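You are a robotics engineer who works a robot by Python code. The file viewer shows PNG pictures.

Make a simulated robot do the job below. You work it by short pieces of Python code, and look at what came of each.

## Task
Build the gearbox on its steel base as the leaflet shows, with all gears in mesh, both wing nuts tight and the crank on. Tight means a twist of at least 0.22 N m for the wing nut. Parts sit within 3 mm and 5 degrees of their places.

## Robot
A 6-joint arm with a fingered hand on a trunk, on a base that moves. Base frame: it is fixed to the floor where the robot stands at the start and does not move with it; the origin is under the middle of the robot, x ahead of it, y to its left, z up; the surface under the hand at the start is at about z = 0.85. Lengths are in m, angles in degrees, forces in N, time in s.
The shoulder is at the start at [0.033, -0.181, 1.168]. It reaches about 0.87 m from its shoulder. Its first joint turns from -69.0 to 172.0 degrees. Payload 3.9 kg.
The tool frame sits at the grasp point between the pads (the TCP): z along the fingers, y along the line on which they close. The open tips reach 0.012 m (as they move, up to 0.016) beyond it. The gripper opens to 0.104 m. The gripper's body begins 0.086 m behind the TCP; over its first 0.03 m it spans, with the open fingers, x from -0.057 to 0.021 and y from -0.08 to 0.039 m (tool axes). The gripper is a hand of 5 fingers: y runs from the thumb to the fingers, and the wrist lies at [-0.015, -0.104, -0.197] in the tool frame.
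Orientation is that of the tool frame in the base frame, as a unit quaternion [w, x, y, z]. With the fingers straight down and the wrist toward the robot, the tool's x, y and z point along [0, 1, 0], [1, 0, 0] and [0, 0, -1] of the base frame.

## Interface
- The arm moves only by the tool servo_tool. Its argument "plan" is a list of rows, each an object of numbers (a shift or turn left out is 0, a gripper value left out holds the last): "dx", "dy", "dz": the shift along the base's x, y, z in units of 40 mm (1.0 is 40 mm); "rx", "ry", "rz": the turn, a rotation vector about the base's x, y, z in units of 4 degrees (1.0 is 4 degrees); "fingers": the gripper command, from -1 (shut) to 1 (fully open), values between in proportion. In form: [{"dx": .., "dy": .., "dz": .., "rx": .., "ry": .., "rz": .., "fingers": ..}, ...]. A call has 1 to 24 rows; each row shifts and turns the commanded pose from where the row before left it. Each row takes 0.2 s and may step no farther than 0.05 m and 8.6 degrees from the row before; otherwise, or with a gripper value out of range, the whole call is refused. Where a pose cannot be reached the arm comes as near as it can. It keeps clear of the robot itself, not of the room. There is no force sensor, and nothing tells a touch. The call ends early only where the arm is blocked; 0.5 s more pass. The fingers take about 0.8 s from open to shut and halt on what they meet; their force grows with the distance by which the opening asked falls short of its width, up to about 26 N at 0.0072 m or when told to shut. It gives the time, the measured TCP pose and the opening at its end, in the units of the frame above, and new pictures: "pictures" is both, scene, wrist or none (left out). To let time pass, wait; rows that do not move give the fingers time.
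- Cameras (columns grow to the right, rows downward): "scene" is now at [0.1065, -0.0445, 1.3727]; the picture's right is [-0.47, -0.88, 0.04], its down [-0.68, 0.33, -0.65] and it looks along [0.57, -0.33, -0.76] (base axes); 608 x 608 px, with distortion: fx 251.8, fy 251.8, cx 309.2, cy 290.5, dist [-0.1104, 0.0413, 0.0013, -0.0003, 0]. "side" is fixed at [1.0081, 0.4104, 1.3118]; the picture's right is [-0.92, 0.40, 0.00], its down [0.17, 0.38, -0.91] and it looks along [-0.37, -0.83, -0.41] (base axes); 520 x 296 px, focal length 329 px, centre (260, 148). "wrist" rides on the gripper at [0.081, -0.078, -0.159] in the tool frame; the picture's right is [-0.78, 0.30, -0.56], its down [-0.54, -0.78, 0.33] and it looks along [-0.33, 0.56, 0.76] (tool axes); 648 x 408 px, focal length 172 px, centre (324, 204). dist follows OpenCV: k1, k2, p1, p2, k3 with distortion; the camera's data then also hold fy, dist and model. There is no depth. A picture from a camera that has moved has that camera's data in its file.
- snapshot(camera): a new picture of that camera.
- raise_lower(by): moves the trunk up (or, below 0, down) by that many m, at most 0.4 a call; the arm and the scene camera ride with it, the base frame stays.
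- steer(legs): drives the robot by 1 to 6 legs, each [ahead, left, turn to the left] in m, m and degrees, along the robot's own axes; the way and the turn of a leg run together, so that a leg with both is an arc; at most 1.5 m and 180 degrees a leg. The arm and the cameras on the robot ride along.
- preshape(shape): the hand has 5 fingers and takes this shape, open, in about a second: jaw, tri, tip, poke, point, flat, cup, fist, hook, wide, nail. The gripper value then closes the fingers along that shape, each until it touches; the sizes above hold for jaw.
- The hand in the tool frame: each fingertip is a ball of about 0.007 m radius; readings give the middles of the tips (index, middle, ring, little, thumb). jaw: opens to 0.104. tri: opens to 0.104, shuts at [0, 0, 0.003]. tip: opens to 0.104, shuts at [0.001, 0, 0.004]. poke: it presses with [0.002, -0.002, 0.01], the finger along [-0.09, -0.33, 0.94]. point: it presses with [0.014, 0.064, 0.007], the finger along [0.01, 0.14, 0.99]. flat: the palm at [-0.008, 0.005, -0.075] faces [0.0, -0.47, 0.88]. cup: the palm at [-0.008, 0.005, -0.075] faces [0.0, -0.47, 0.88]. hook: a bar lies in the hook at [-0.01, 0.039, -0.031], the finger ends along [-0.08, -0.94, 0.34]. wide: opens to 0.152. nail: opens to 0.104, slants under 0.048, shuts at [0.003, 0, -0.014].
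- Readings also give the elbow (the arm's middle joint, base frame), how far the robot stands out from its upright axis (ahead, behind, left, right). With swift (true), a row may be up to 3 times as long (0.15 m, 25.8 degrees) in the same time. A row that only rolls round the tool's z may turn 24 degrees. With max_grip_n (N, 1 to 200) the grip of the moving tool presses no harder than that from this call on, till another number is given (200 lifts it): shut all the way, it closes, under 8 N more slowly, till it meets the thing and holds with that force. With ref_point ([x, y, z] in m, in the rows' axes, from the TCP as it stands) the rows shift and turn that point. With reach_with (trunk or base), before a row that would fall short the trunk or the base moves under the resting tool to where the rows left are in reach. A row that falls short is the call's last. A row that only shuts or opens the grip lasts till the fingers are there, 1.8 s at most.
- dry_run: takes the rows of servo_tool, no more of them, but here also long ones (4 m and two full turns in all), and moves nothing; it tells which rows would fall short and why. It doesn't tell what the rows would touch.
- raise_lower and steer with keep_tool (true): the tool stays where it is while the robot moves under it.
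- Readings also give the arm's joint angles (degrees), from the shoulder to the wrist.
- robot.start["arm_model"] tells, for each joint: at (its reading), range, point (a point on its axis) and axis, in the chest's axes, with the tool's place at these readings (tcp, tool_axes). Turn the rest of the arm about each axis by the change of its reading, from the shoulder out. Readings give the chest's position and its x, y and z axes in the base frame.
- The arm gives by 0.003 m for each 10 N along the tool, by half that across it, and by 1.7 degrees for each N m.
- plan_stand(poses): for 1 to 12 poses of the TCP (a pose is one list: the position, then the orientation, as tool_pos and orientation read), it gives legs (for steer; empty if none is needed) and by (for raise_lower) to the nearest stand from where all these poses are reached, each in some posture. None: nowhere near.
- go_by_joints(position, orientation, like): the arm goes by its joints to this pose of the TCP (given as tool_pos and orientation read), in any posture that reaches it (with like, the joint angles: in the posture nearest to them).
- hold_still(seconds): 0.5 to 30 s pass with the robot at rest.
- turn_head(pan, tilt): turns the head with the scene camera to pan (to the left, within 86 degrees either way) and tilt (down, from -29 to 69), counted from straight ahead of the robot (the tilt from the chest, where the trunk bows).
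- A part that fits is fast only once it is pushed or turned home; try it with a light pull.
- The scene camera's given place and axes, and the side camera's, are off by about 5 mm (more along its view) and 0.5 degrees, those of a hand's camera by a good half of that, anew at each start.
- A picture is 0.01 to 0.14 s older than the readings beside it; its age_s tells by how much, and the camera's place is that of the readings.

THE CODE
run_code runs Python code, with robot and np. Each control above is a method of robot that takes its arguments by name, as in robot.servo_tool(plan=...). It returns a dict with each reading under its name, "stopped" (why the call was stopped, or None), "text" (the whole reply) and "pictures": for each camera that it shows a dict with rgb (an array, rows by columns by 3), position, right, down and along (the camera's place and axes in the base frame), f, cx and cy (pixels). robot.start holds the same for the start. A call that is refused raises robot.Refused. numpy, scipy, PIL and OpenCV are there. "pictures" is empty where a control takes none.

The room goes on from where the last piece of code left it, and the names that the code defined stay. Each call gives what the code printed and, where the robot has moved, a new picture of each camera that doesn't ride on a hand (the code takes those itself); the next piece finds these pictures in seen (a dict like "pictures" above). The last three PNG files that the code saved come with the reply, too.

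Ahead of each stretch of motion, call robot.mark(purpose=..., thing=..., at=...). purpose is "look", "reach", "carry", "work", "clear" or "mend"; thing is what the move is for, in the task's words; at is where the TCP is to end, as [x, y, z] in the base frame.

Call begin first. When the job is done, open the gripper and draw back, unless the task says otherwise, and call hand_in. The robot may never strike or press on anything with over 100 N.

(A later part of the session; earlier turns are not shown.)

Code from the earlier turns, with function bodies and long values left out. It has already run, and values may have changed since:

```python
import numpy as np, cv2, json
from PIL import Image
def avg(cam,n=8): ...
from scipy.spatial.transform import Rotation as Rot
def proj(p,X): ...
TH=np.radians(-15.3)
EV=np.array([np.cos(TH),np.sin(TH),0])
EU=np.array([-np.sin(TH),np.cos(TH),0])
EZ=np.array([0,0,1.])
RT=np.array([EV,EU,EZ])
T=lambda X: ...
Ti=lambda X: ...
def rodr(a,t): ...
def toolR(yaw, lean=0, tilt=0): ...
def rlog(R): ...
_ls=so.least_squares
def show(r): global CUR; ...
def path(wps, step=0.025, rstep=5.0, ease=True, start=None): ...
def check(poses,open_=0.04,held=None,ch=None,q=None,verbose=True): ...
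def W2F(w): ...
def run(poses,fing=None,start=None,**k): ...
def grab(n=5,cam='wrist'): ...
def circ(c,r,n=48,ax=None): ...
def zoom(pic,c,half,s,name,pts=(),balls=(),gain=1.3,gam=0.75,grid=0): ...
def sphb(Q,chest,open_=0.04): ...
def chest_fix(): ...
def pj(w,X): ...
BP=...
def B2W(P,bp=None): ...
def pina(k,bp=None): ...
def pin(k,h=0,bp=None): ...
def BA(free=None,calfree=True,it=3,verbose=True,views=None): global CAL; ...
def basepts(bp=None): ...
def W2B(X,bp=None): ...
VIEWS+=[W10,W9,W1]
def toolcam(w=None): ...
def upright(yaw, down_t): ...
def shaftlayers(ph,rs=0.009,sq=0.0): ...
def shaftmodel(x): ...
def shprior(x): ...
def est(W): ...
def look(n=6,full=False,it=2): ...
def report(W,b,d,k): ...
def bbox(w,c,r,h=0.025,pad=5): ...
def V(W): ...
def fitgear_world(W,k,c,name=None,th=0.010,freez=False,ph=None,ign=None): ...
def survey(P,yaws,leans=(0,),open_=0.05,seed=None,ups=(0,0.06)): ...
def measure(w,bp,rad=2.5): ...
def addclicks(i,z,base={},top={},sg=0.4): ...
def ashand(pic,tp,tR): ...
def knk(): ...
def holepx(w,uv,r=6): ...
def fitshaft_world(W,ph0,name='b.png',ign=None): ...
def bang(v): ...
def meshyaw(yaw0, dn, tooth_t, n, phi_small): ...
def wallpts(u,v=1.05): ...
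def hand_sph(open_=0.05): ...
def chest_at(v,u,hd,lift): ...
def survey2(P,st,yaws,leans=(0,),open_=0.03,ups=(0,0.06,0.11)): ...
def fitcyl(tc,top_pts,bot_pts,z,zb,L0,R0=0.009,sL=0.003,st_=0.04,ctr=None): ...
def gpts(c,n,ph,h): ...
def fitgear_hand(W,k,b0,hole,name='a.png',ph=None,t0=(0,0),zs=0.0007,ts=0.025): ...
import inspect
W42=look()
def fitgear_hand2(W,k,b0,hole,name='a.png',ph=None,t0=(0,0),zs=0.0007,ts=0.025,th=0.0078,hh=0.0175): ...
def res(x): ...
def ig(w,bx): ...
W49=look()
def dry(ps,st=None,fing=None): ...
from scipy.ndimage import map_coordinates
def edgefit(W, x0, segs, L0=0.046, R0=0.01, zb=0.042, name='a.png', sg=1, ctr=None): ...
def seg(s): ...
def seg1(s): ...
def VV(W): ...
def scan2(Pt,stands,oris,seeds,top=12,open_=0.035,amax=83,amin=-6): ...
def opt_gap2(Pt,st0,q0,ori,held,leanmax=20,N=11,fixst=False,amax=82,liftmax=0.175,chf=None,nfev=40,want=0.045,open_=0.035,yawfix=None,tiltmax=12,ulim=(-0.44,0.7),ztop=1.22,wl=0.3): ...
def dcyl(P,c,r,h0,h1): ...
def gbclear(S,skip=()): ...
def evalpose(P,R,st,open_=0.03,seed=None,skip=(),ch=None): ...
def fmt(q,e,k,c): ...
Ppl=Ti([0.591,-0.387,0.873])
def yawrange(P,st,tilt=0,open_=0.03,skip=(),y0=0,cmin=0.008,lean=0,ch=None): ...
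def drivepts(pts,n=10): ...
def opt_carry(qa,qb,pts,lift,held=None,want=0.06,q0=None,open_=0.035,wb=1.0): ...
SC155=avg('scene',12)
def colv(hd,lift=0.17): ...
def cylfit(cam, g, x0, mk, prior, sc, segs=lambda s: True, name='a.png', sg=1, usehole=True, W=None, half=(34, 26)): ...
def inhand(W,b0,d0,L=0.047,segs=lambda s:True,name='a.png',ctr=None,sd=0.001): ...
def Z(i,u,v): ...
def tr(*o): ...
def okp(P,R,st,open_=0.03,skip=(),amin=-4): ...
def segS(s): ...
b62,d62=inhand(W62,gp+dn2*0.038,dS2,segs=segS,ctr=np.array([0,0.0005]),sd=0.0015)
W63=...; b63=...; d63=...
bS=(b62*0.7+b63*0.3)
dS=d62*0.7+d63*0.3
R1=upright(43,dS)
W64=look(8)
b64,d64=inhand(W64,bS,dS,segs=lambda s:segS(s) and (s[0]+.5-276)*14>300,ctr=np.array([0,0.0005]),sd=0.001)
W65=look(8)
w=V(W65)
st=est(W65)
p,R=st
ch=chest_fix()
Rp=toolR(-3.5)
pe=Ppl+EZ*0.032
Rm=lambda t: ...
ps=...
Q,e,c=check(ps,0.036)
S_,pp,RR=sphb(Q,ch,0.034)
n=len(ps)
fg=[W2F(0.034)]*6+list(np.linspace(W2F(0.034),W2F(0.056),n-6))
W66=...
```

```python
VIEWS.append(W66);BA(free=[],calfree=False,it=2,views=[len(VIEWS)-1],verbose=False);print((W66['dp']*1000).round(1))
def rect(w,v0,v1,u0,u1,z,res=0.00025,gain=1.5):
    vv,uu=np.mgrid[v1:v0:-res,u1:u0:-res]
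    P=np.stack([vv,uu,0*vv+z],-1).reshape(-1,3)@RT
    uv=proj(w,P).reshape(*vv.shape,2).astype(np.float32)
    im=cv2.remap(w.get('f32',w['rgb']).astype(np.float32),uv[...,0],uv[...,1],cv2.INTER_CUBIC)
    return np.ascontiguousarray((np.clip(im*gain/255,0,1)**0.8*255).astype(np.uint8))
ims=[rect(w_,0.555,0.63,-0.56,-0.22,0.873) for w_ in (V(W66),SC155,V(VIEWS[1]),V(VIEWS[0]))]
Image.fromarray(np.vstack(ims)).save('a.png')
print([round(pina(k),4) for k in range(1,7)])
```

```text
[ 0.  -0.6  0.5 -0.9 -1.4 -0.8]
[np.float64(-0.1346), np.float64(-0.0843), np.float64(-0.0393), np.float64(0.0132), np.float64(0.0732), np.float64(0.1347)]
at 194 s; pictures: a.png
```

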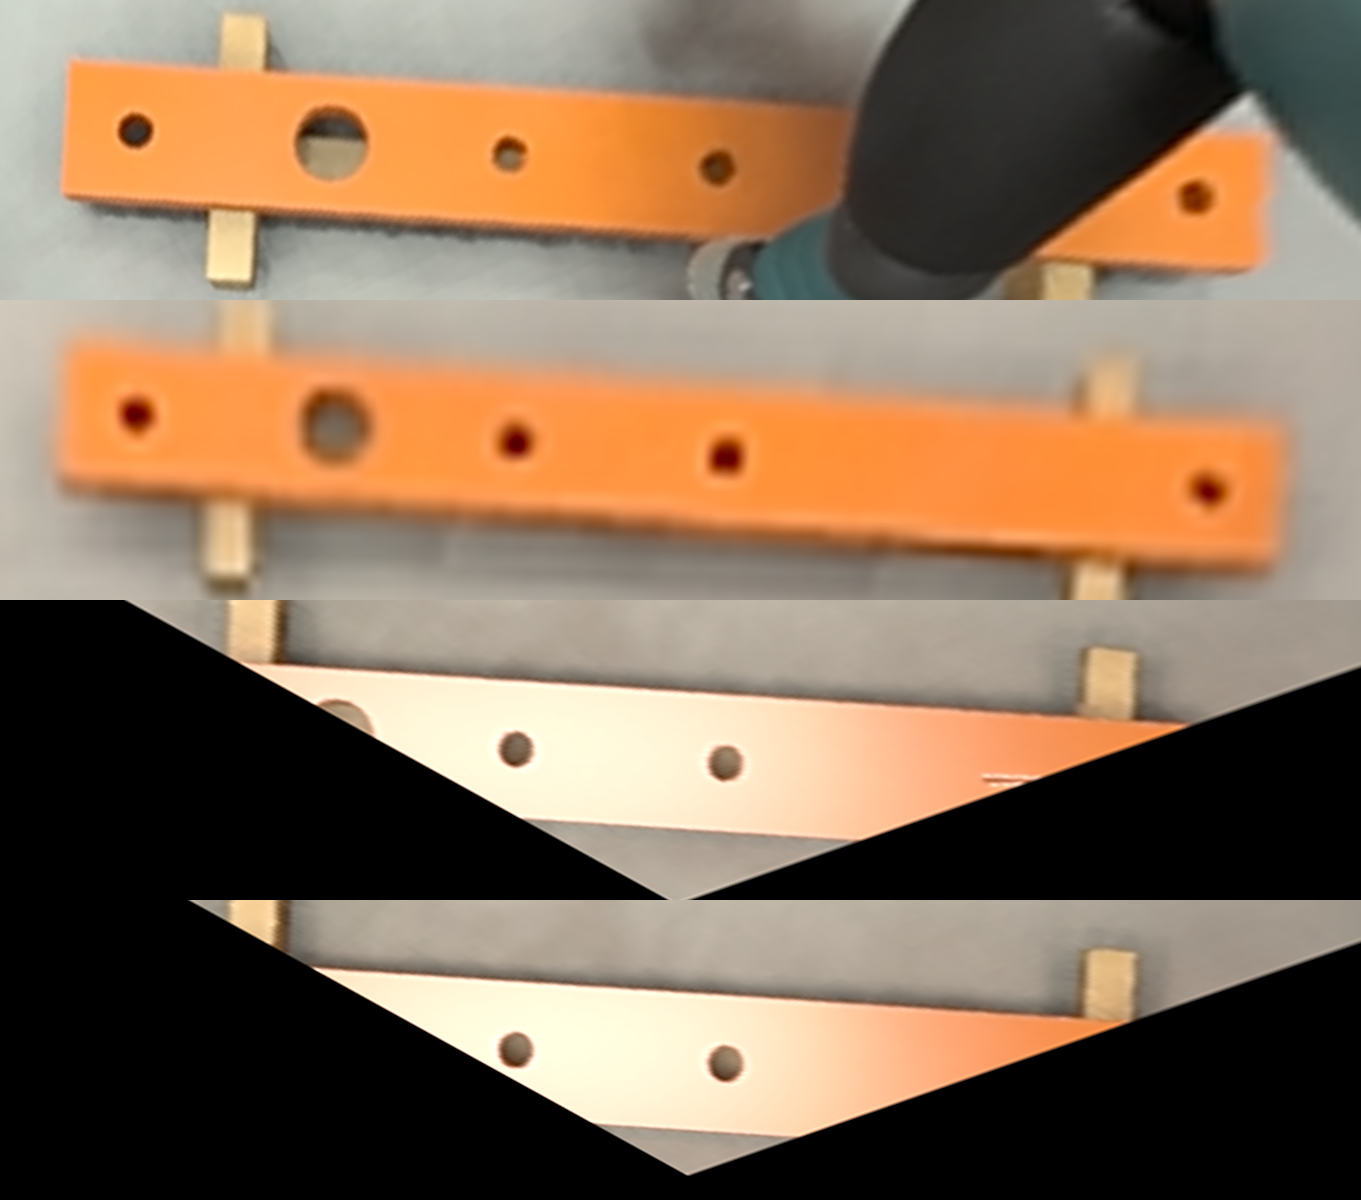

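```python
PA=[pina(k) for k in range(1,7)]
def platepts(Lh=0.1515,Wh=0.017,rs=0.0044,rb=0.0094,holes=(0,1,2,3,5),da=(0,0)):
    P=[];N=[];K=[]
    for a in np.arange(-0.147,0.148,0.003):
        for s in (-1,1):P.append([a,s*Wh,0]);N.append([0,s,0]);K.append(0)
    for b in np.arange(-0.013,0.0131,0.002):
        for s in (-1,1):P.append([s*Lh,b,0]);N.append([s,0,0]);K.append(1)
    for k in holes:
        r_=rb if k==1 else rs;a0=PA[k]+(da[0] if k==0 else da[1] if k==5 else 0)
        for t in np.linspace(0,2*np.pi,28 if k==1 else 16,endpoint=False):P.append([a0+r_*np.cos(t),r_*np.sin(t),0]);N.append([-np.cos(t),-np.sin(t),0]);K.append(2+k)
    return np.array(P),np.array(N,float),np.array(K)
def fitplate(cam,W,c0,R0,geo,prior,ok=None,name='a.png',freegeo=False,it=5,box=None):
    g=W['f32'][...,0].astype(float);og=(W['f32'][...,0]-W['f32'][...,2]).astype(float)
    x=np.r_[np.zeros(6),geo];sc=np.r_[[1e-3]*3,[0.005]*3,[1e-3]*6]
    def mod(x):
        P,N,K=platepts(*x[6:10],da=x[10:12]);R=Rot.from_rotvec(x[3:6]).as_matrix()@R0;Pw=c0+x[:3]+P@R.T
        u=pj(cam,Pw);tg=pj(cam,Pw+np.cross([0,0,1],N)@R.T*1e-4)-u;n=np.c_[tg[:,1],-tg[:,0]];n/=np.linalg.norm(n,axis=1)[:,None]
        n*=np.sign(((pj(cam,Pw+N@R.T*1e-4)-u)*n).sum(1))[:,None];return u,n,K,R
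    for i in range(it):
        u,n,K,R=mod(x);rg=3.0 if i<2 else 1.6;ss=np.arange(-rg,rg+0.01,0.1);E=np.full_like(u,np.nan)
        for j in range(len(u)):
            if not(3<u[j,0]<644 and 3<u[j,1]<404) or (ok is not None and not ok(u[j])):continue
            pr=map_coordinates(g,((u[j]+ss[:,None]*n[j])[:,::-1]).T,order=3,prefilter=False);d=-np.gradient(pr);k=d.argmax()
            e=u[j]+ss[k]*n[j];ins=map_coordinates(og,(e-1.5*n[j])[::-1,None],order=1)[0]
            if 2<k<len(ss)-3 and d[k]>0.8 and ins>35:E[j]=e
        m=~np.isnan(E[:,0])
        def res(y):
            xx=x+y*sc;u2=mod(xx)[0]
            return np.r_[((u2-E)*n).sum(1)[m]/0.25,prior(c0+xx[:3],Rot.from_rotvec(xx[3:6]).as_matrix()@R0),(xx[6:]-geo)/(np.array([1e-3,5e-4,5e-4,5e-4,4e-4,4e-4]) if freegeo else 1e-4)]
        s=_ls(res,np.zeros(12),diff_step=None,jac=lambda y:np.array([(res(y+0.01*e)-res(y-0.01*e))/0.02 for e in np.eye(12)]).T,loss='soft_l1');x=x+s.x*sc
    u,n,K,R=mod(x);sd=np.sqrt(np.diag(np.linalg.inv(s.jac.T@s.jac)))*sc
    if name:
        lo=u.min(0)-8;hi=u.max(0)+8;c=(lo+hi)/2;hf=((hi-lo)/2).astype(int);z=zoom(W,c,hf,5,None,gain=1.5);o=(int(c[0]-hf[0]),int(c[1]-hf[1]))
        for P,col in ((u,(255,0,255)),(E[m],(0,255,255))):
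            for uv in P:cv2.circle(z,(int(((uv[0]+.5-o[0])*5-.5)*16),int(((uv[1]+.5-o[1])*5-.5)*16)),18,col,-1,cv2.LINE_AA,4)
        Image.fromarray(z).save(name)
    print('plate cost %.0f n %d'%(s.cost,m.sum()),'geo',(x[6:]*1000).round(2),'sd mm',(sd[:3]*1000).round(2),'deg',np.degrees(sd[3:6]).round(2),'holes',[int((m&(K==2+k)).sum()) for k in range(6)])
    return c0+x[:3],R,x[6:]
ang=TH+np.radians(-90-3.5);R0=rodr(EZ,ang);w=V(W66)
geo0=np.array([0.1515,0.017,0.0044,0.0094,0,0])
cP,RP,geo=fitplate(w,W66,Ti([0.5905,-0.3875,0.8705]),R0,geo0,lambda c,R:R[:2,2]/0.003,freegeo=True)
print(T(cP),np.degrees(np.arctan2(*(RT@RP[:,1])[[1,0]])),RP[:,2])
for W_ in (W42,W49):
    c_,R_,g_=fitplate(V(W_),W_,cP,RP,geo,lambda c,R:R[:2,2]/0.003,name=None);print(T(c_),np.degrees(np.arctan2(*(RT@R_[:,1])[[1,0]])))
zoom(w,proj(w,cP+RP@[-0.09,-0.017,0]),(30,22),16,'b.png',gain=1.8,pts=[[cP+RP@[a,-0.017,0] for a in np.arange(-0.15,0,0.005)],[cP+RP@[a,-0.017,-0.006] for a in np.arange(-0.15,0,0.005)]])
```

```text
plate cost 57 n 265 geo [152.04  17.17   4.28   9.42   0.62  -0.93] sd mm [0.1  0.1  0.29] deg [0.09 0.16 0.03] holes [16, 28, 16, 16, 0, 16]
[ 0.5896 -0.387   0.8713] -3.677053630143771 [-0.      0.0019  1.    ]
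plate cost 75 n 182 geo [152.04  17.17   4.51   9.53   0.62  -0.93] sd mm [0.06 0.05 0.21] deg [0.17 0.17 0.03] holes [16, 28, 16, 6, 0, 0]
[ 0.5906 -0.3872  0.8715] -3.5159001809872574
plate cost 31 n 183 geo [152.05  17.04   4.32   9.46   0.64  -0.93] sd mm [0.08 0.2  0.27] deg [0.21 0.18 0.03] holes [16, 28, 16, 5, 0, 0]
[ 0.5902 -0.3864  0.8725] -3.678028168170157
b.png origin 198 193 scale 16
at 194 s; pictures: a.png, b.png
```

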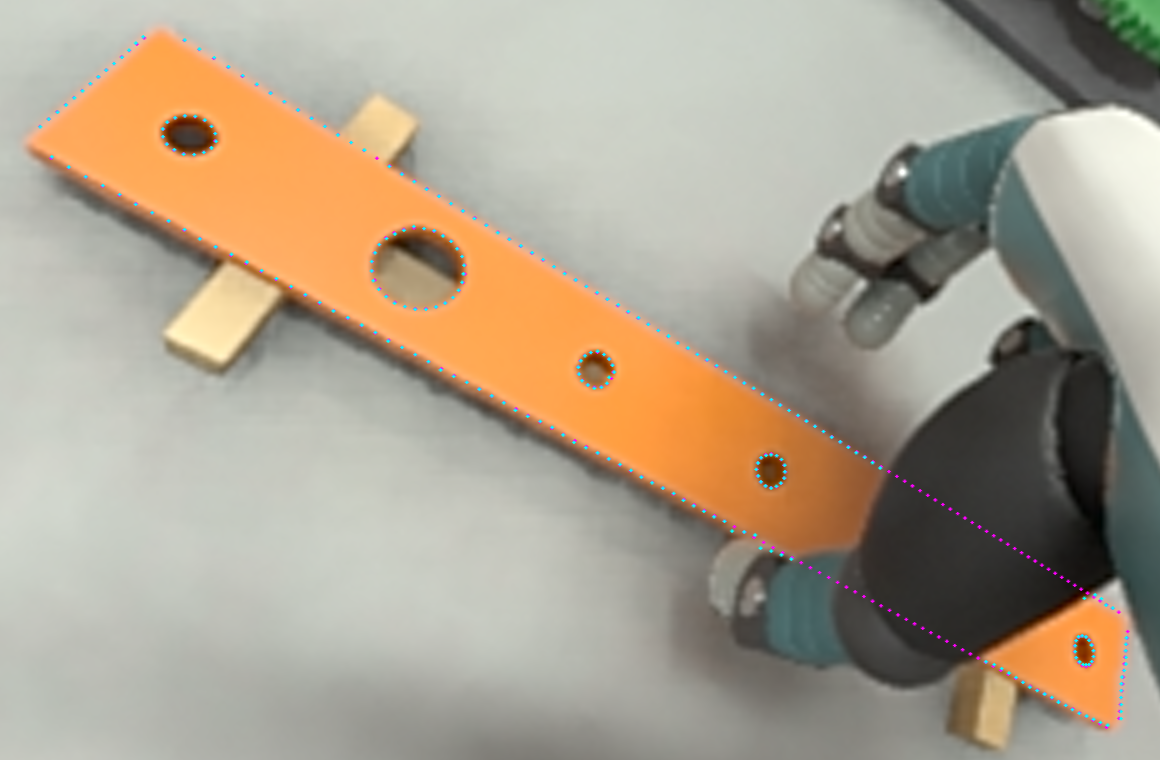

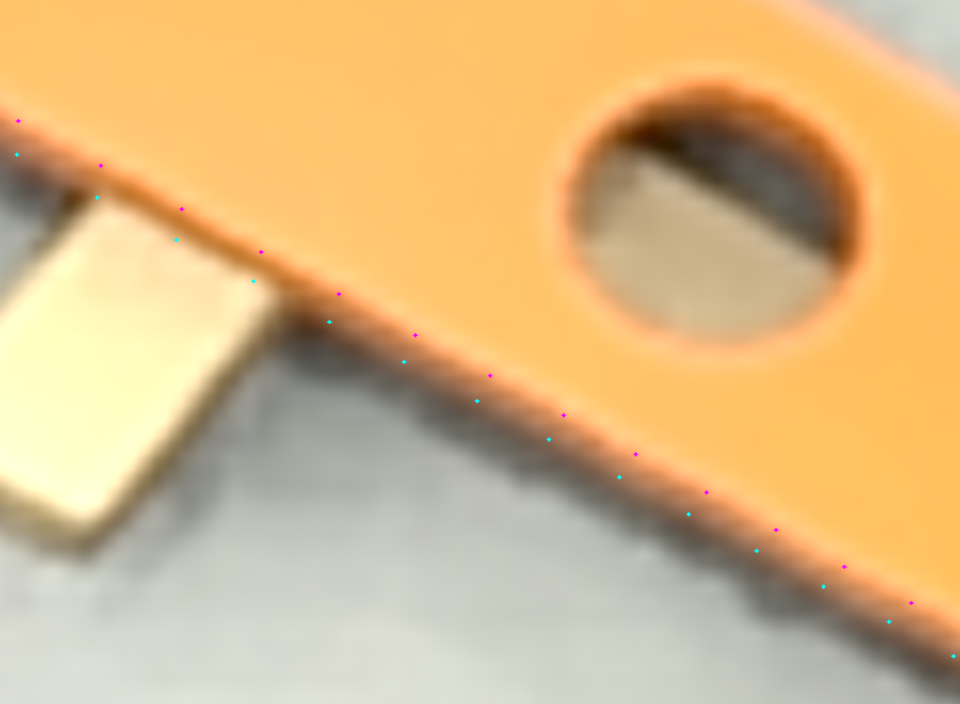

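```python
st=est(W66);Rp=toolR(-3.7);pg=cP.copy();pg[2]=0.8720
ps=[(pg+EZ*h,Rp) for h in (0.024,0.014,0.006,0.0015,0.0)]
r=run(ps,fing=W2F(0.050),start=st)
W67=look(8);print((W67['dp']*1000).round(1))
tc=toolcam(W67);p,R=est(W67)
def okh(u): return not(u[0]>298 and u[1]>215+(0 if u[0]>322 else 30))
pr0=lambda c,R_:(R@R_[:,2])[:2]/0.003
cT,RT_,_=fitplate(tc,W67,R.T@(cP-p),R.T@RP,geo,pr0,ok=okh)
print('plate top centre in tool',(cT*1000).round(1),RT_.round(4))
```

```text
t 195.0 stop None T [ 0.5895 -0.3865  0.8711] yaw -3.5 z [-0.0034  0.0053 -1.    ] w 0.0495 q [-15.8, 4.4, 0.0, 115.9, -20.1, -72.1, 42.9]
  stand [ 0.1359 -0.3316] 35.4 chest [0.0129, -0.3678, 1.3472] trunk [-0.45, 0.007] tips [[0.0091, 0.032, 0.004], [-0.0091, 0.0324, 0.0031], [-0.0254, -0.0071, -0.0546], [-0.0367, -0.0083, -0.062], [0.0001, -0.0333, 0.0031]]
  err mm [-0.1  0.4 -0.9] deg [0.31 0.19 0.2 ]
[ 0.3 -0.2  0.4 -0.5 -1.   0. ]
plate cost 18 n 165 geo [152.05  17.15   4.35   9.46   0.65  -0.93] sd mm [0.06 0.18 0.35] deg [0.17 0.15 0.08] holes [16, 28, 16, 0, 0, 0]
plate top centre in tool [-1.3 -1.3  1.1] [[-1.     -0.0032  0.0046]
 [-0.0032  1.     -0.003 ]
 [-0.0046 -0.003  -1.    ]]
at 195 s; pictures: scene, side, a.png
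```

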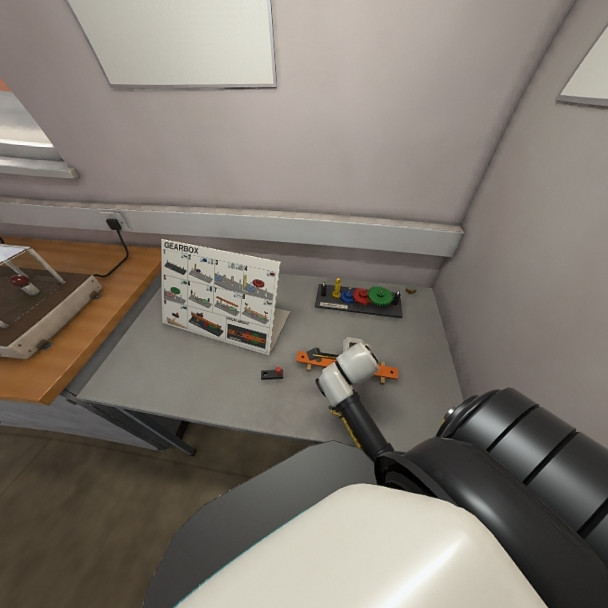

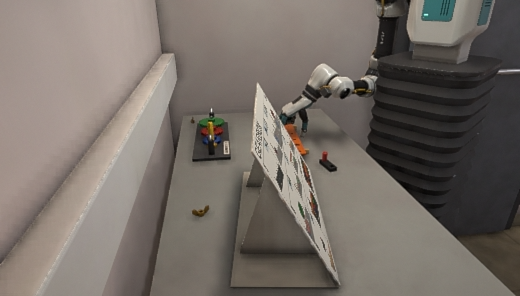

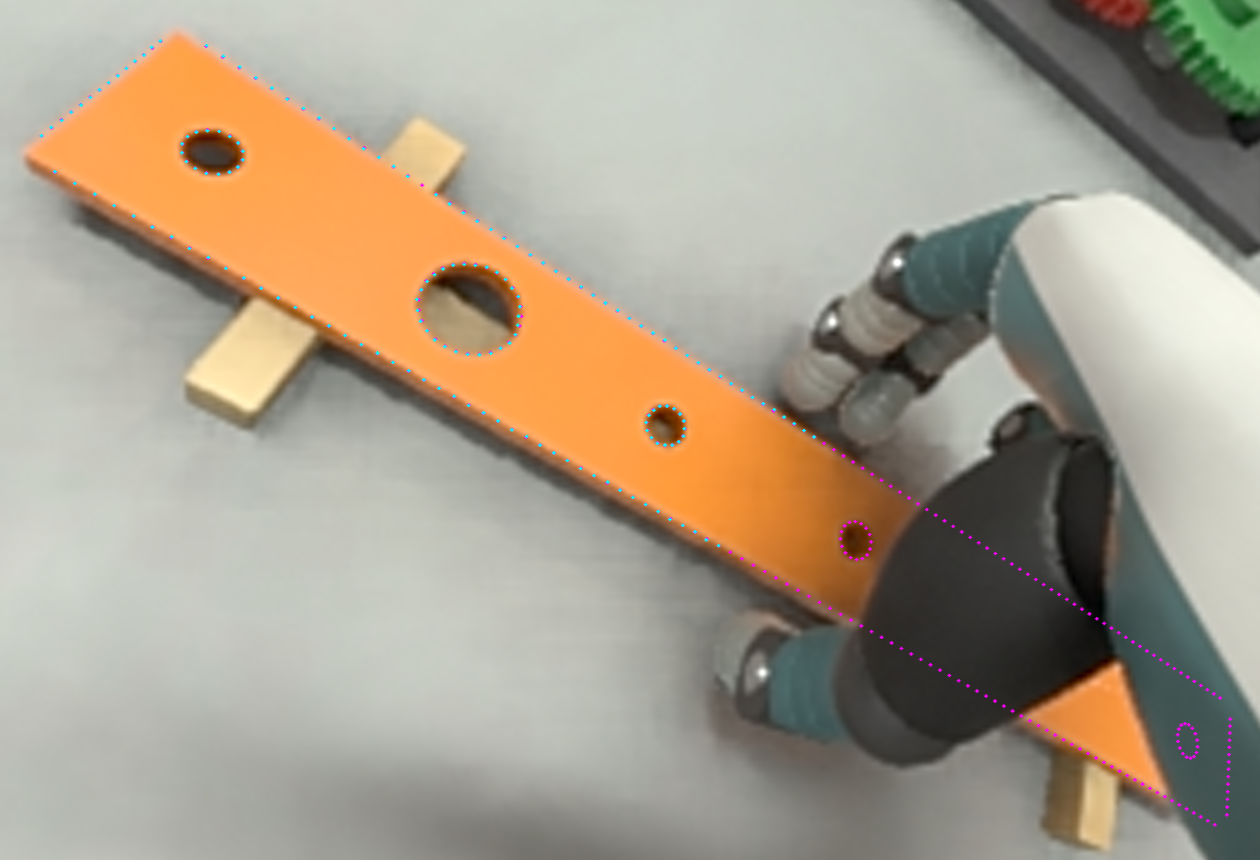

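```python
r=robot.servo_tool(plan=[dict(fingers=W2F(0.040)),dict(fingers=-1)],max_grip_n=16);show(r)
W68=look(8);tc=toolcam(W68);p,R=est(W68)
def okh(u):
    x,y=u
    if x<296:return True
    if 346<x<378 and y>264 and y>276-(x-358)*0.55 and x<378:return y>272
    return 314<x<334 and 234<y<250 and np.hypot(x-326,y-245)<5.5
cT,RT_,_=fitplate(tc,W68,cT,RT_,geo,lambda c,R_:(R@R_[:,2])[:2]/0.01,ok=okh)
print('plate top centre in tool',(cT*1000).round(1),RT_.round(4))
```

```text
t 196.3 stop None T [ 0.5895 -0.3865  0.8715] yaw -3.5 z [-0.0018  0.0041 -1.    ] w 0.03 q [-15.8, 4.4, 0.0, 115.9, -20.1, -72.1, 42.9]
  stand [ 0.1359 -0.3316] 35.4 chest [0.0128, -0.3678, 1.3472] trunk [-0.45, 0.007] tips [[0.0084, 0.0208, 0.0036], [-0.009, 0.0215, 0.0043], [-0.0247, -0.0064, -0.0557], [-0.0367, -0.0083, -0.062], [0.0003, -0.0231, 0.0032]]
plate cost 21 n 172 geo [152.03  17.08   4.35   9.5    0.63  -0.93] sd mm [0.06 0.13 0.29] deg [0.47 0.17 0.07] holes [16, 28, 16, 9, 0, 0]
plate top centre in tool [-1.5 -3.3  0.8] [[-1.     -0.004   0.0064]
 [-0.004   1.     -0.0087]
 [-0.0064 -0.0087 -0.9999]]
at 196 s; pictures: scene, side, a.png
```

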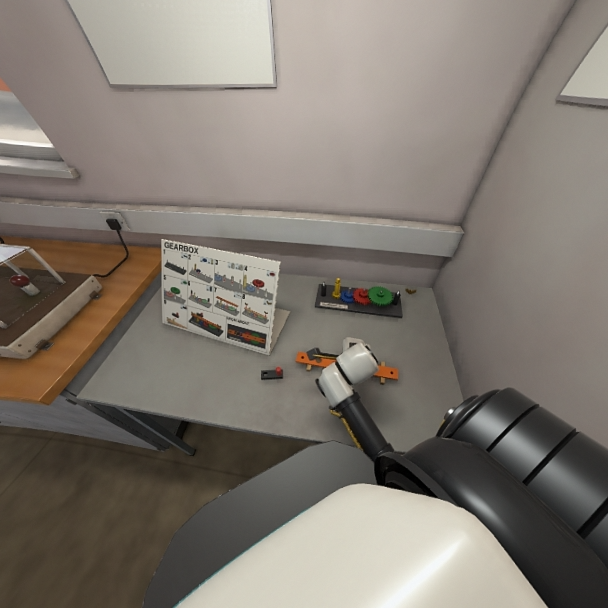

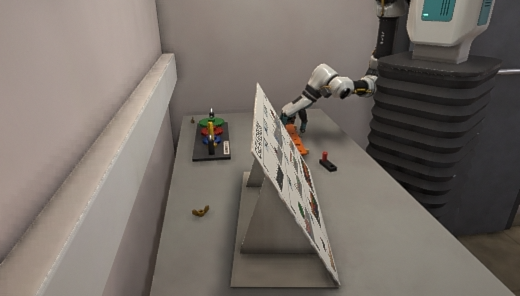

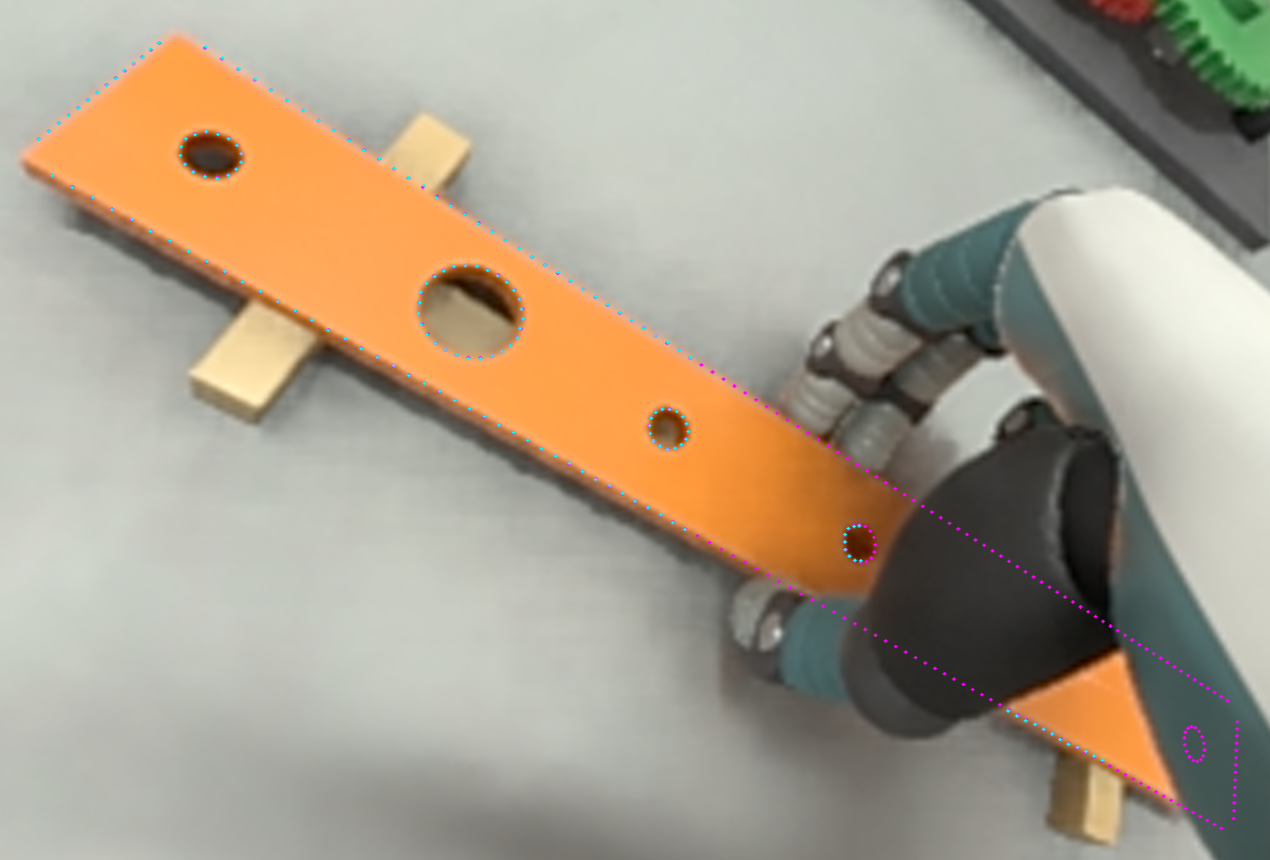

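```python
st=est(W68);p,R=st
RB=np.array([B2W(e)-B2W([0,0,0]) for e in np.eye(3)]).T
def platepose(h,cT,RT_,off=(0,0),dyaw=0):
    Rw=rodr(EZ,np.radians(dyaw))@RB@RT_.T;return B2W([off[0],off[1],h+0.006])-Rw@cT,Rw
RTl=R.T@RP  # as it lay level
pe,Re=platepose(0.099,cT,RT_);print(T(pe),np.degrees(rlog(Re@R.T)))
robot.mark(purpose='carry',thing='orange plate',at=[float(x) for x in platepose(0.0475,cT,RT_)[0]])
ps=path([(p+EZ*0.008,R),(p+EZ*0.04+EV*0.015,R),(pe-EV*0.12+EU*0.015+EZ*0.006,Re),(pe-EV*0.03+EU*0.003+EZ*0.006,Re),(pe,Re)],step=[0.006,0.016,0.03,0.028,0.016],start=st)
check(ps,0.034)
if dry(ps,st):
    r=run(ps,start=st)
    W69=look(8);print((W69['dp']*1000).round(1));tc=toolcam(W69);p,R=est(W69)
    c69,R69,_=fitplate(tc,W69,cT,RT_,geo,lambda c,R_:np.r_[(R_[:,2]-RT_[:,2])[:2]/0.03,(c[2]-cT[2])/0.0007],ok=okh)
    def prep(W,c,Rr):
        p,R=est(W);o=[W2B(p+R@(c+Rr@[a,0,-0.006]))-[a,0,0] for a in (-0.134,PA[1],0,0.134)]
        print('in hand',(c*1000).round(1),np.degrees(rlog(Rr@RT_.T)).round(2));print('holes 1,shaft,mid,6 rel. pins',np.round(np.array(o)*1000,1).tolist(),'roll %.1f'%np.degrees((RB.T@R@Rr)[2,1]))
    prep(W69,c69,R69)
```

```text
[ 0.876  -0.4223  0.9688] [0.274  0.3505 2.117 ]
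rows 17 ikerr 0.0000 jm 23 maxdq 7 alpha 5..30 elb min 72 |j6| min 71 {'duct': 0.078} end [ 29.  29.   0.  72.   8. -71.  29.]
dry: every row is in reach
t 201.0 stop None T [ 0.8776 -0.4222  0.9683] yaw -1.5 z [-0.0107  0.0058 -0.9999] w 0.0275 q [29.0, 28.7, 0.0, 72.6, 8.2, -71.3, 29.5]
  stand [ 0.1359 -0.3316] 35.4 chest [0.0165, -0.3673, 1.3466] trunk [-0.45, 0.007] tips [[0.0085, 0.0205, 0.0039], [-0.0083, 0.0219, 0.0029], [-0.0249, -0.0038, -0.0642], [-0.0368, -0.0062, -0.0712], [0.0014, -0.0225, 0.0036]]
  err mm [ 1.6  0.1 -0.5] deg [-0.05  0.12 -0.21]
[ 0.1  0.5  0.2  0.2  0.1 -0.8]
plate cost 144 n 159 geo [152.05  18.54   4.31   9.15   0.73  -0.93] sd mm [0.09 0.19 0.38] deg [1.01 0.2  0.1 ] holes [16, 28, 16, 7, 0, 0]
in hand [-0.7 -2.5  0.6] [ 2.78 -2.07  0.32]
holes 1,shaft,mid,6 rel. pins [[-0.9, 2.8, 94.1], [-0.9, 2.5, 96.0], [-1.0, 2.0, 99.2], [-1.1, 1.1, 104.2]] roll -3.0
at 201 s; pictures: scene, side, a.png
```

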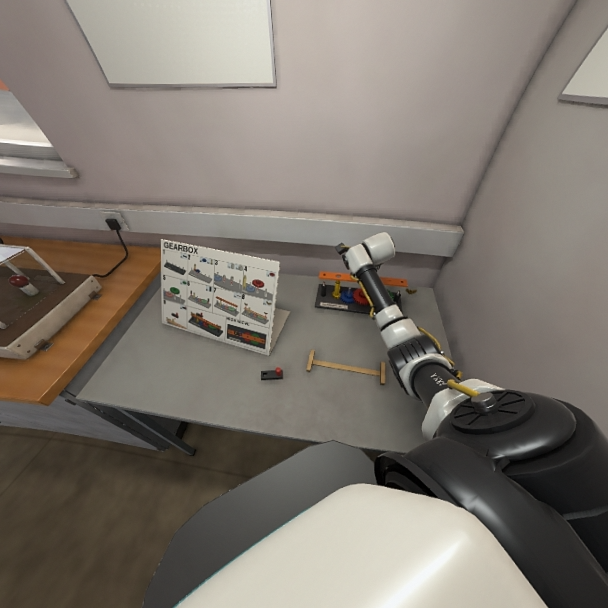

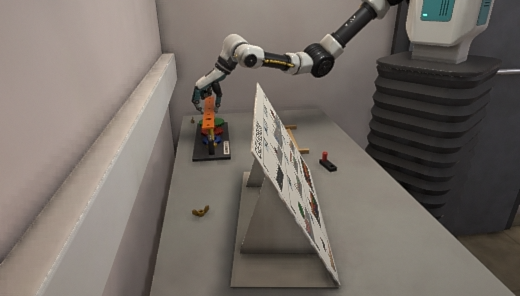

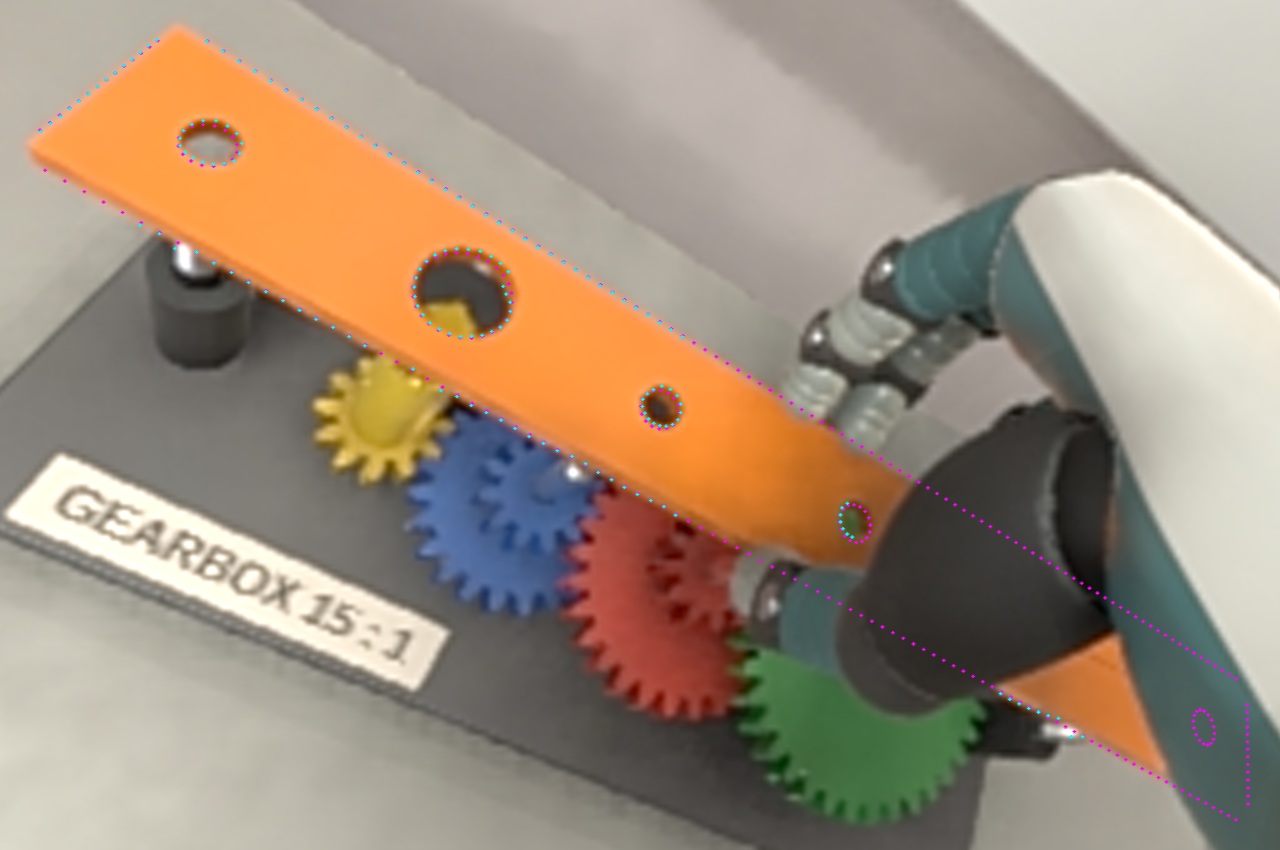

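```python
def fitplate2(W,c0,R0,prior,ok=None,name='a.png',it=5,th=0.006,geo_=None,skip=()):
    cam=toolcam(W);F=W['f32'].astype(float);g_=geo if geo_ is None else geo_
    P0,N,K=platepts(*g_[:4],da=g_[4:6]);x=np.zeros(7);sc=np.r_[[1e-3]*3,[0.005]*3,1e-3]
    vis=(((cam['position']-c0)@R0-P0)*N).sum(1)>0
    def mod(x):
        P=P0+np.outer(vis,[0,0,-(th+x[6])]);R=Rot.from_rotvec(x[3:6]).as_matrix()@R0;Pw=c0+x[:3]+P@R.T
        u=pj(cam,Pw);tg=pj(cam,Pw+np.cross([0,0,1],N)@R.T*1e-4)-u;n=np.c_[tg[:,1],-tg[:,0]];n/=np.linalg.norm(n,axis=1)[:,None]
        n*=np.sign(((pj(cam,Pw+N@R.T*1e-4)-u)*n).sum(1))[:,None];return u,n,R
    use=np.array([(k not in skip) and not(k>=2 and v and k!=3) for k,v in zip(K,vis)])
    for i in range(it):
        u,n,R=mod(x);rg=3.0 if i<2 else 1.8;ss=np.arange(-rg,rg+0.01,0.1);E=np.full_like(u,np.nan)
        for j in range(len(u)):
            if not use[j] or (ok is not None and not ok(u[j])):continue
            pts=((u[j]+ss[:,None]*n[j])[:,::-1]).T;pr=np.array([map_coordinates(F[...,c],pts,order=3,prefilter=False) for c in range(3)]).T
            dc=pr[:4].mean(0)-pr[-4:].mean(0);L=np.linalg.norm(dc)
            if L<25 or pr[2,0]-pr[2,2]<35:continue
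            d=-np.gradient(pr@dc/L);k=d.argmax()
            if 2<k<len(ss)-3:E[j]=u[j]+ss[k]*n[j]
        m=~np.isnan(E[:,0])
        def res(y):
            xx=x+y*sc;u2=mod(xx)[0]
            return np.r_[((u2-E)*n).sum(1)[m]/0.25,prior(c0+xx[:3],Rot.from_rotvec(xx[3:6]).as_matrix()@R0),xx[6]/0.0005]
        s=_ls(res,np.zeros(7),jac=lambda y:np.array([(res(y+0.01*e)-res(y-0.01*e))/0.02 for e in np.eye(7)]).T,loss='soft_l1');x=x+s.x*sc
    u,n,R=mod(x);sd=np.sqrt(np.diag(np.linalg.inv(s.jac.T@s.jac)))*sc
    if name:
        lo=u.min(0)-8;hi=u.max(0)+8;c=(lo+hi)/2;hf=((hi-lo)/2).astype(int);z=zoom(W,c,hf,5,None,gain=1.5);o=(int(c[0]-hf[0]),int(c[1]-hf[1]))
        for P,col in ((u,(255,0,255)),(E[m],(0,255,255))):
            for uv in P:cv2.circle(z,(int(((uv[0]+.5-o[0])*5-.5)*16),int(((uv[1]+.5-o[1])*5-.5)*16)),18,col,-1,cv2.LINE_AA,4)
        Image.fromarray(z).save(name)
    print('plate cost %.0f n %d th %.1f'%(s.cost,m.sum(),(th+x[6])*1000),'sd mm',(sd[:3]*1000).round(2),'deg',np.degrees(sd[3:6]).round(2))
    return c0+x[:3],R
prH=lambda c,R_:np.r_[(R_[:,2]-RT_[:,2])[:2]/[0.03,0.015],(c[2]-cT[2])/0.0007]
c68,R68=fitplate2(W68,cT,RT_,prH,ok=okh,name=None);print((c68*1000).round(1),np.degrees(rlog(R68@RT_.T)).round(2))
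def okh2(u): return okh(u) and not(u[0]>365)
c69,R69=fitplate2(W69,c69,RT_,prH,ok=okh2);prep(W69,c69,R69)
d=np.abs(W68['f32']-W69['f32']);im=np.stack([W68['f32'][...,0],W69['f32'][...,0],W69['f32'][...,0]],-1)
Image.fromarray(np.clip(im[125:300,150:410]*1.3,0,255).astype(np.uint8)).resize((1300,875),Image.BICUBIC).save('b.png')
```

```text
plate cost 25 n 153 th -0.7 sd mm [0.06 0.13 0.28] deg [0.28 0.14 0.06]
[-1.4 -3.5  0.7] [ 0.82 -0.38  0.14]
plate cost 54 n 144 th 5.6 sd mm [0.09 0.15 0.3 ] deg [0.34 0.16 0.08]
in hand [-0.8 -1.8  0.8] [ 1.38 -2.14  0.37]
holes 1,shaft,mid,6 rel. pins [[-0.8, 3.9, 93.7], [-0.8, 3.5, 95.6], [-0.9, 2.9, 98.9], [-1.0, 1.8, 104.1]] roll -1.6
at 201 s; pictures: a.png, b.png
```

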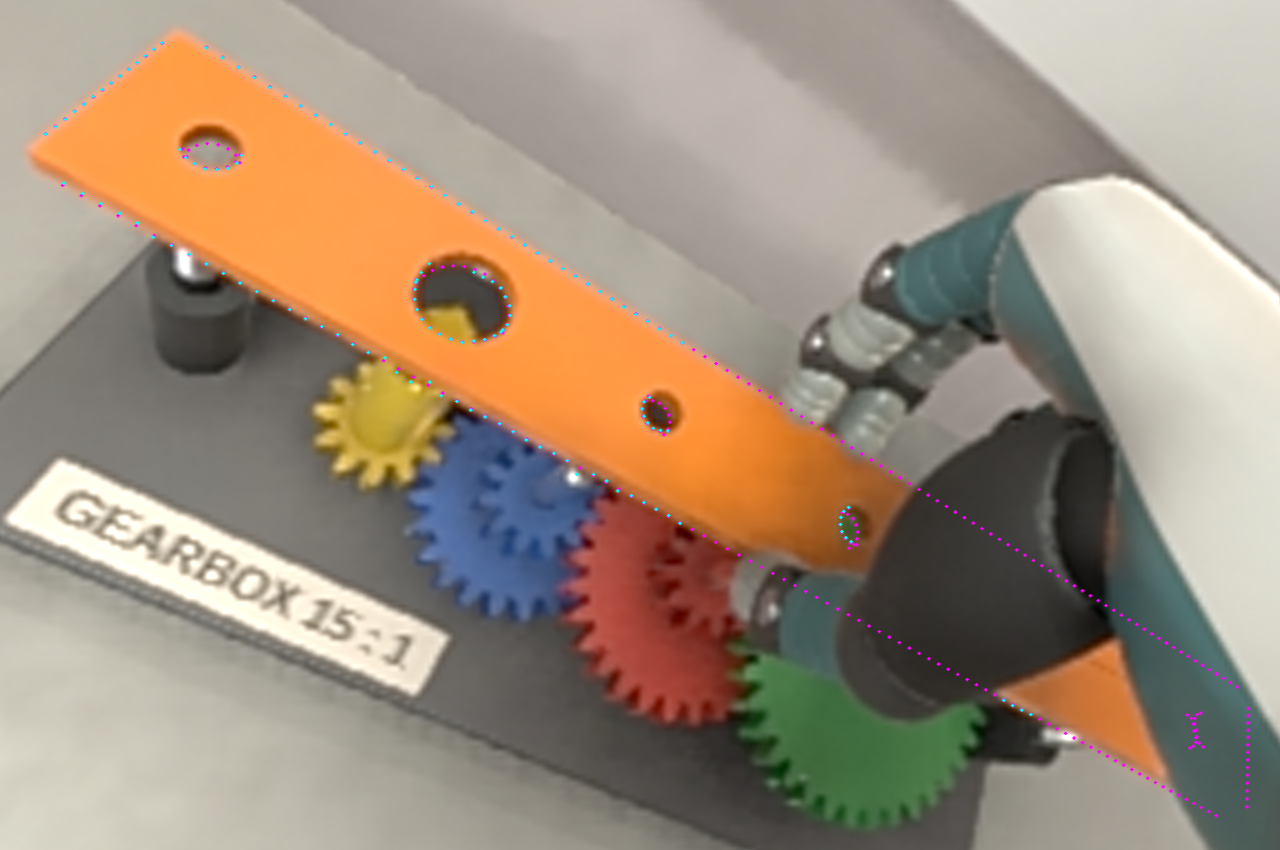

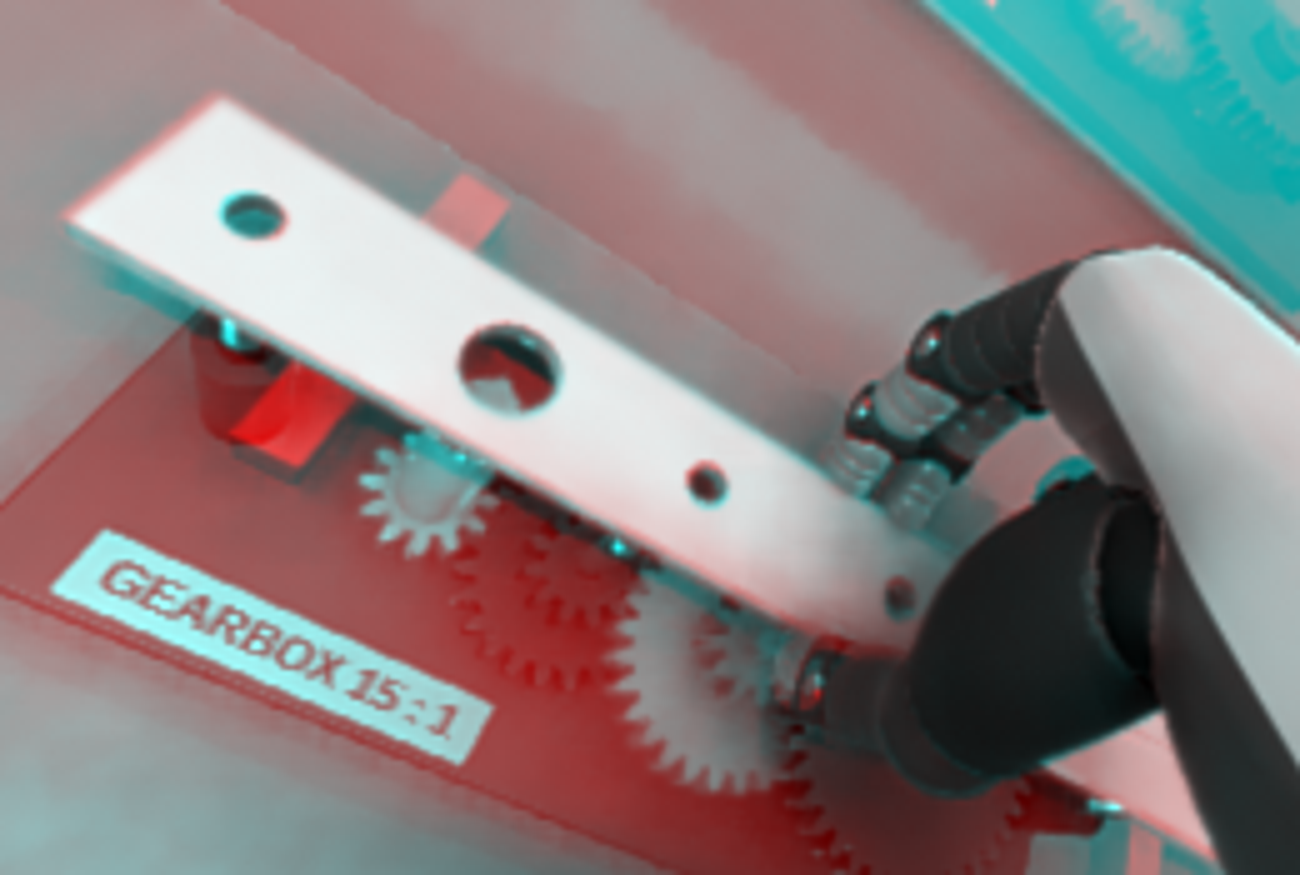

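```python
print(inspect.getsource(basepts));print(BP)
def platecorn(W,c,Rr,n=12):
    p,R=est(W);L,Wd=geo[:2];t=np.linspace(-1,1,n*4)
    P=np.vstack([np.c_[t*L,t*0+Wd,t*0],np.c_[t*L,t*0-Wd,t*0-0.006],[[s*L,b,0] for s in (-1,1) for b in np.linspace(-Wd,Wd,5)],[[a,0,0] for a in (-0.134,PA[1],PA[2],PA[3],0.134)]])
    return p+(c+P@Rr.T)@R.T
SC=avg('scene',16)
zoom(SC,(362,290),(58,32),11,'a.png',gain=1.6,pts=[platecorn(W69,c69,R69),basepts(),platecorn(W69,cT,RT_)[:48]])
SD=avg('side',16)
zoom(SD,(211,128),(24,38),13,'b.png',gain=1.6,pts=[platecorn(W69,c69,R69,4),basepts()])
```

```text
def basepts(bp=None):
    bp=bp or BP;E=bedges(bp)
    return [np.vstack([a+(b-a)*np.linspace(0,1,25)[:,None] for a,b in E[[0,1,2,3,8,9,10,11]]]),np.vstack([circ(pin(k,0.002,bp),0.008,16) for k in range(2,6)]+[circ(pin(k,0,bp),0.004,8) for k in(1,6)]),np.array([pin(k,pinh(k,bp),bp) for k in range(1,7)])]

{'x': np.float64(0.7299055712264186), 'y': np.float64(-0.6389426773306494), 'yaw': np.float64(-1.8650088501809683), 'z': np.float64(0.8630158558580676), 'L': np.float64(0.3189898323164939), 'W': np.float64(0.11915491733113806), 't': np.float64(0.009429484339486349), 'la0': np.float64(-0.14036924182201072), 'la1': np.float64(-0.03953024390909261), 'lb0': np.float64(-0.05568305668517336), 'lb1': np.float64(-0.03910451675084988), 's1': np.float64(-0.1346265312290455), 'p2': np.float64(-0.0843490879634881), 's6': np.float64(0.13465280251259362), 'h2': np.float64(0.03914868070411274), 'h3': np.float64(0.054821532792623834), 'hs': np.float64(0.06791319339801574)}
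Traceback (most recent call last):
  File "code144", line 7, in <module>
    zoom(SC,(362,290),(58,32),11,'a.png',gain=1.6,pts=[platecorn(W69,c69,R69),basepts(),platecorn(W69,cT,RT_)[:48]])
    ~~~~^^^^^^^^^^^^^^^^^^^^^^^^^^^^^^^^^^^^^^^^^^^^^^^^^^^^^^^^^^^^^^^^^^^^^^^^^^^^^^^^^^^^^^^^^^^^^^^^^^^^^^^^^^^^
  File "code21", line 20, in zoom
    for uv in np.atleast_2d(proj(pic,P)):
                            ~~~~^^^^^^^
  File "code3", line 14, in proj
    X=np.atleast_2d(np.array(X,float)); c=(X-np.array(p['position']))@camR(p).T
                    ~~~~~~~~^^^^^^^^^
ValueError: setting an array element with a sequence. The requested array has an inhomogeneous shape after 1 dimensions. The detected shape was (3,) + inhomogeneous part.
at 201 s; pictures: none, as the robot has not moved
```

```python
bp_=np.vstack([basepts()[0][::2],basepts()[2]])
zoom(SC,(362,290),(58,32),11,'a.png',gain=1.6,pts=[platecorn(W69,c69,R69),bp_,platecorn(W69,cT,RT_)[:48]])
SD=avg('side',16)
zoom(SD,(211,128),(24,38),13,'b.png',gain=1.6,pts=[platecorn(W69,c69,R69,4),bp_])
```

```text
a.png origin 304 258 scale 11
b.png origin 187 90 scale 13
at 201 s; pictures: a.png, b.png
```

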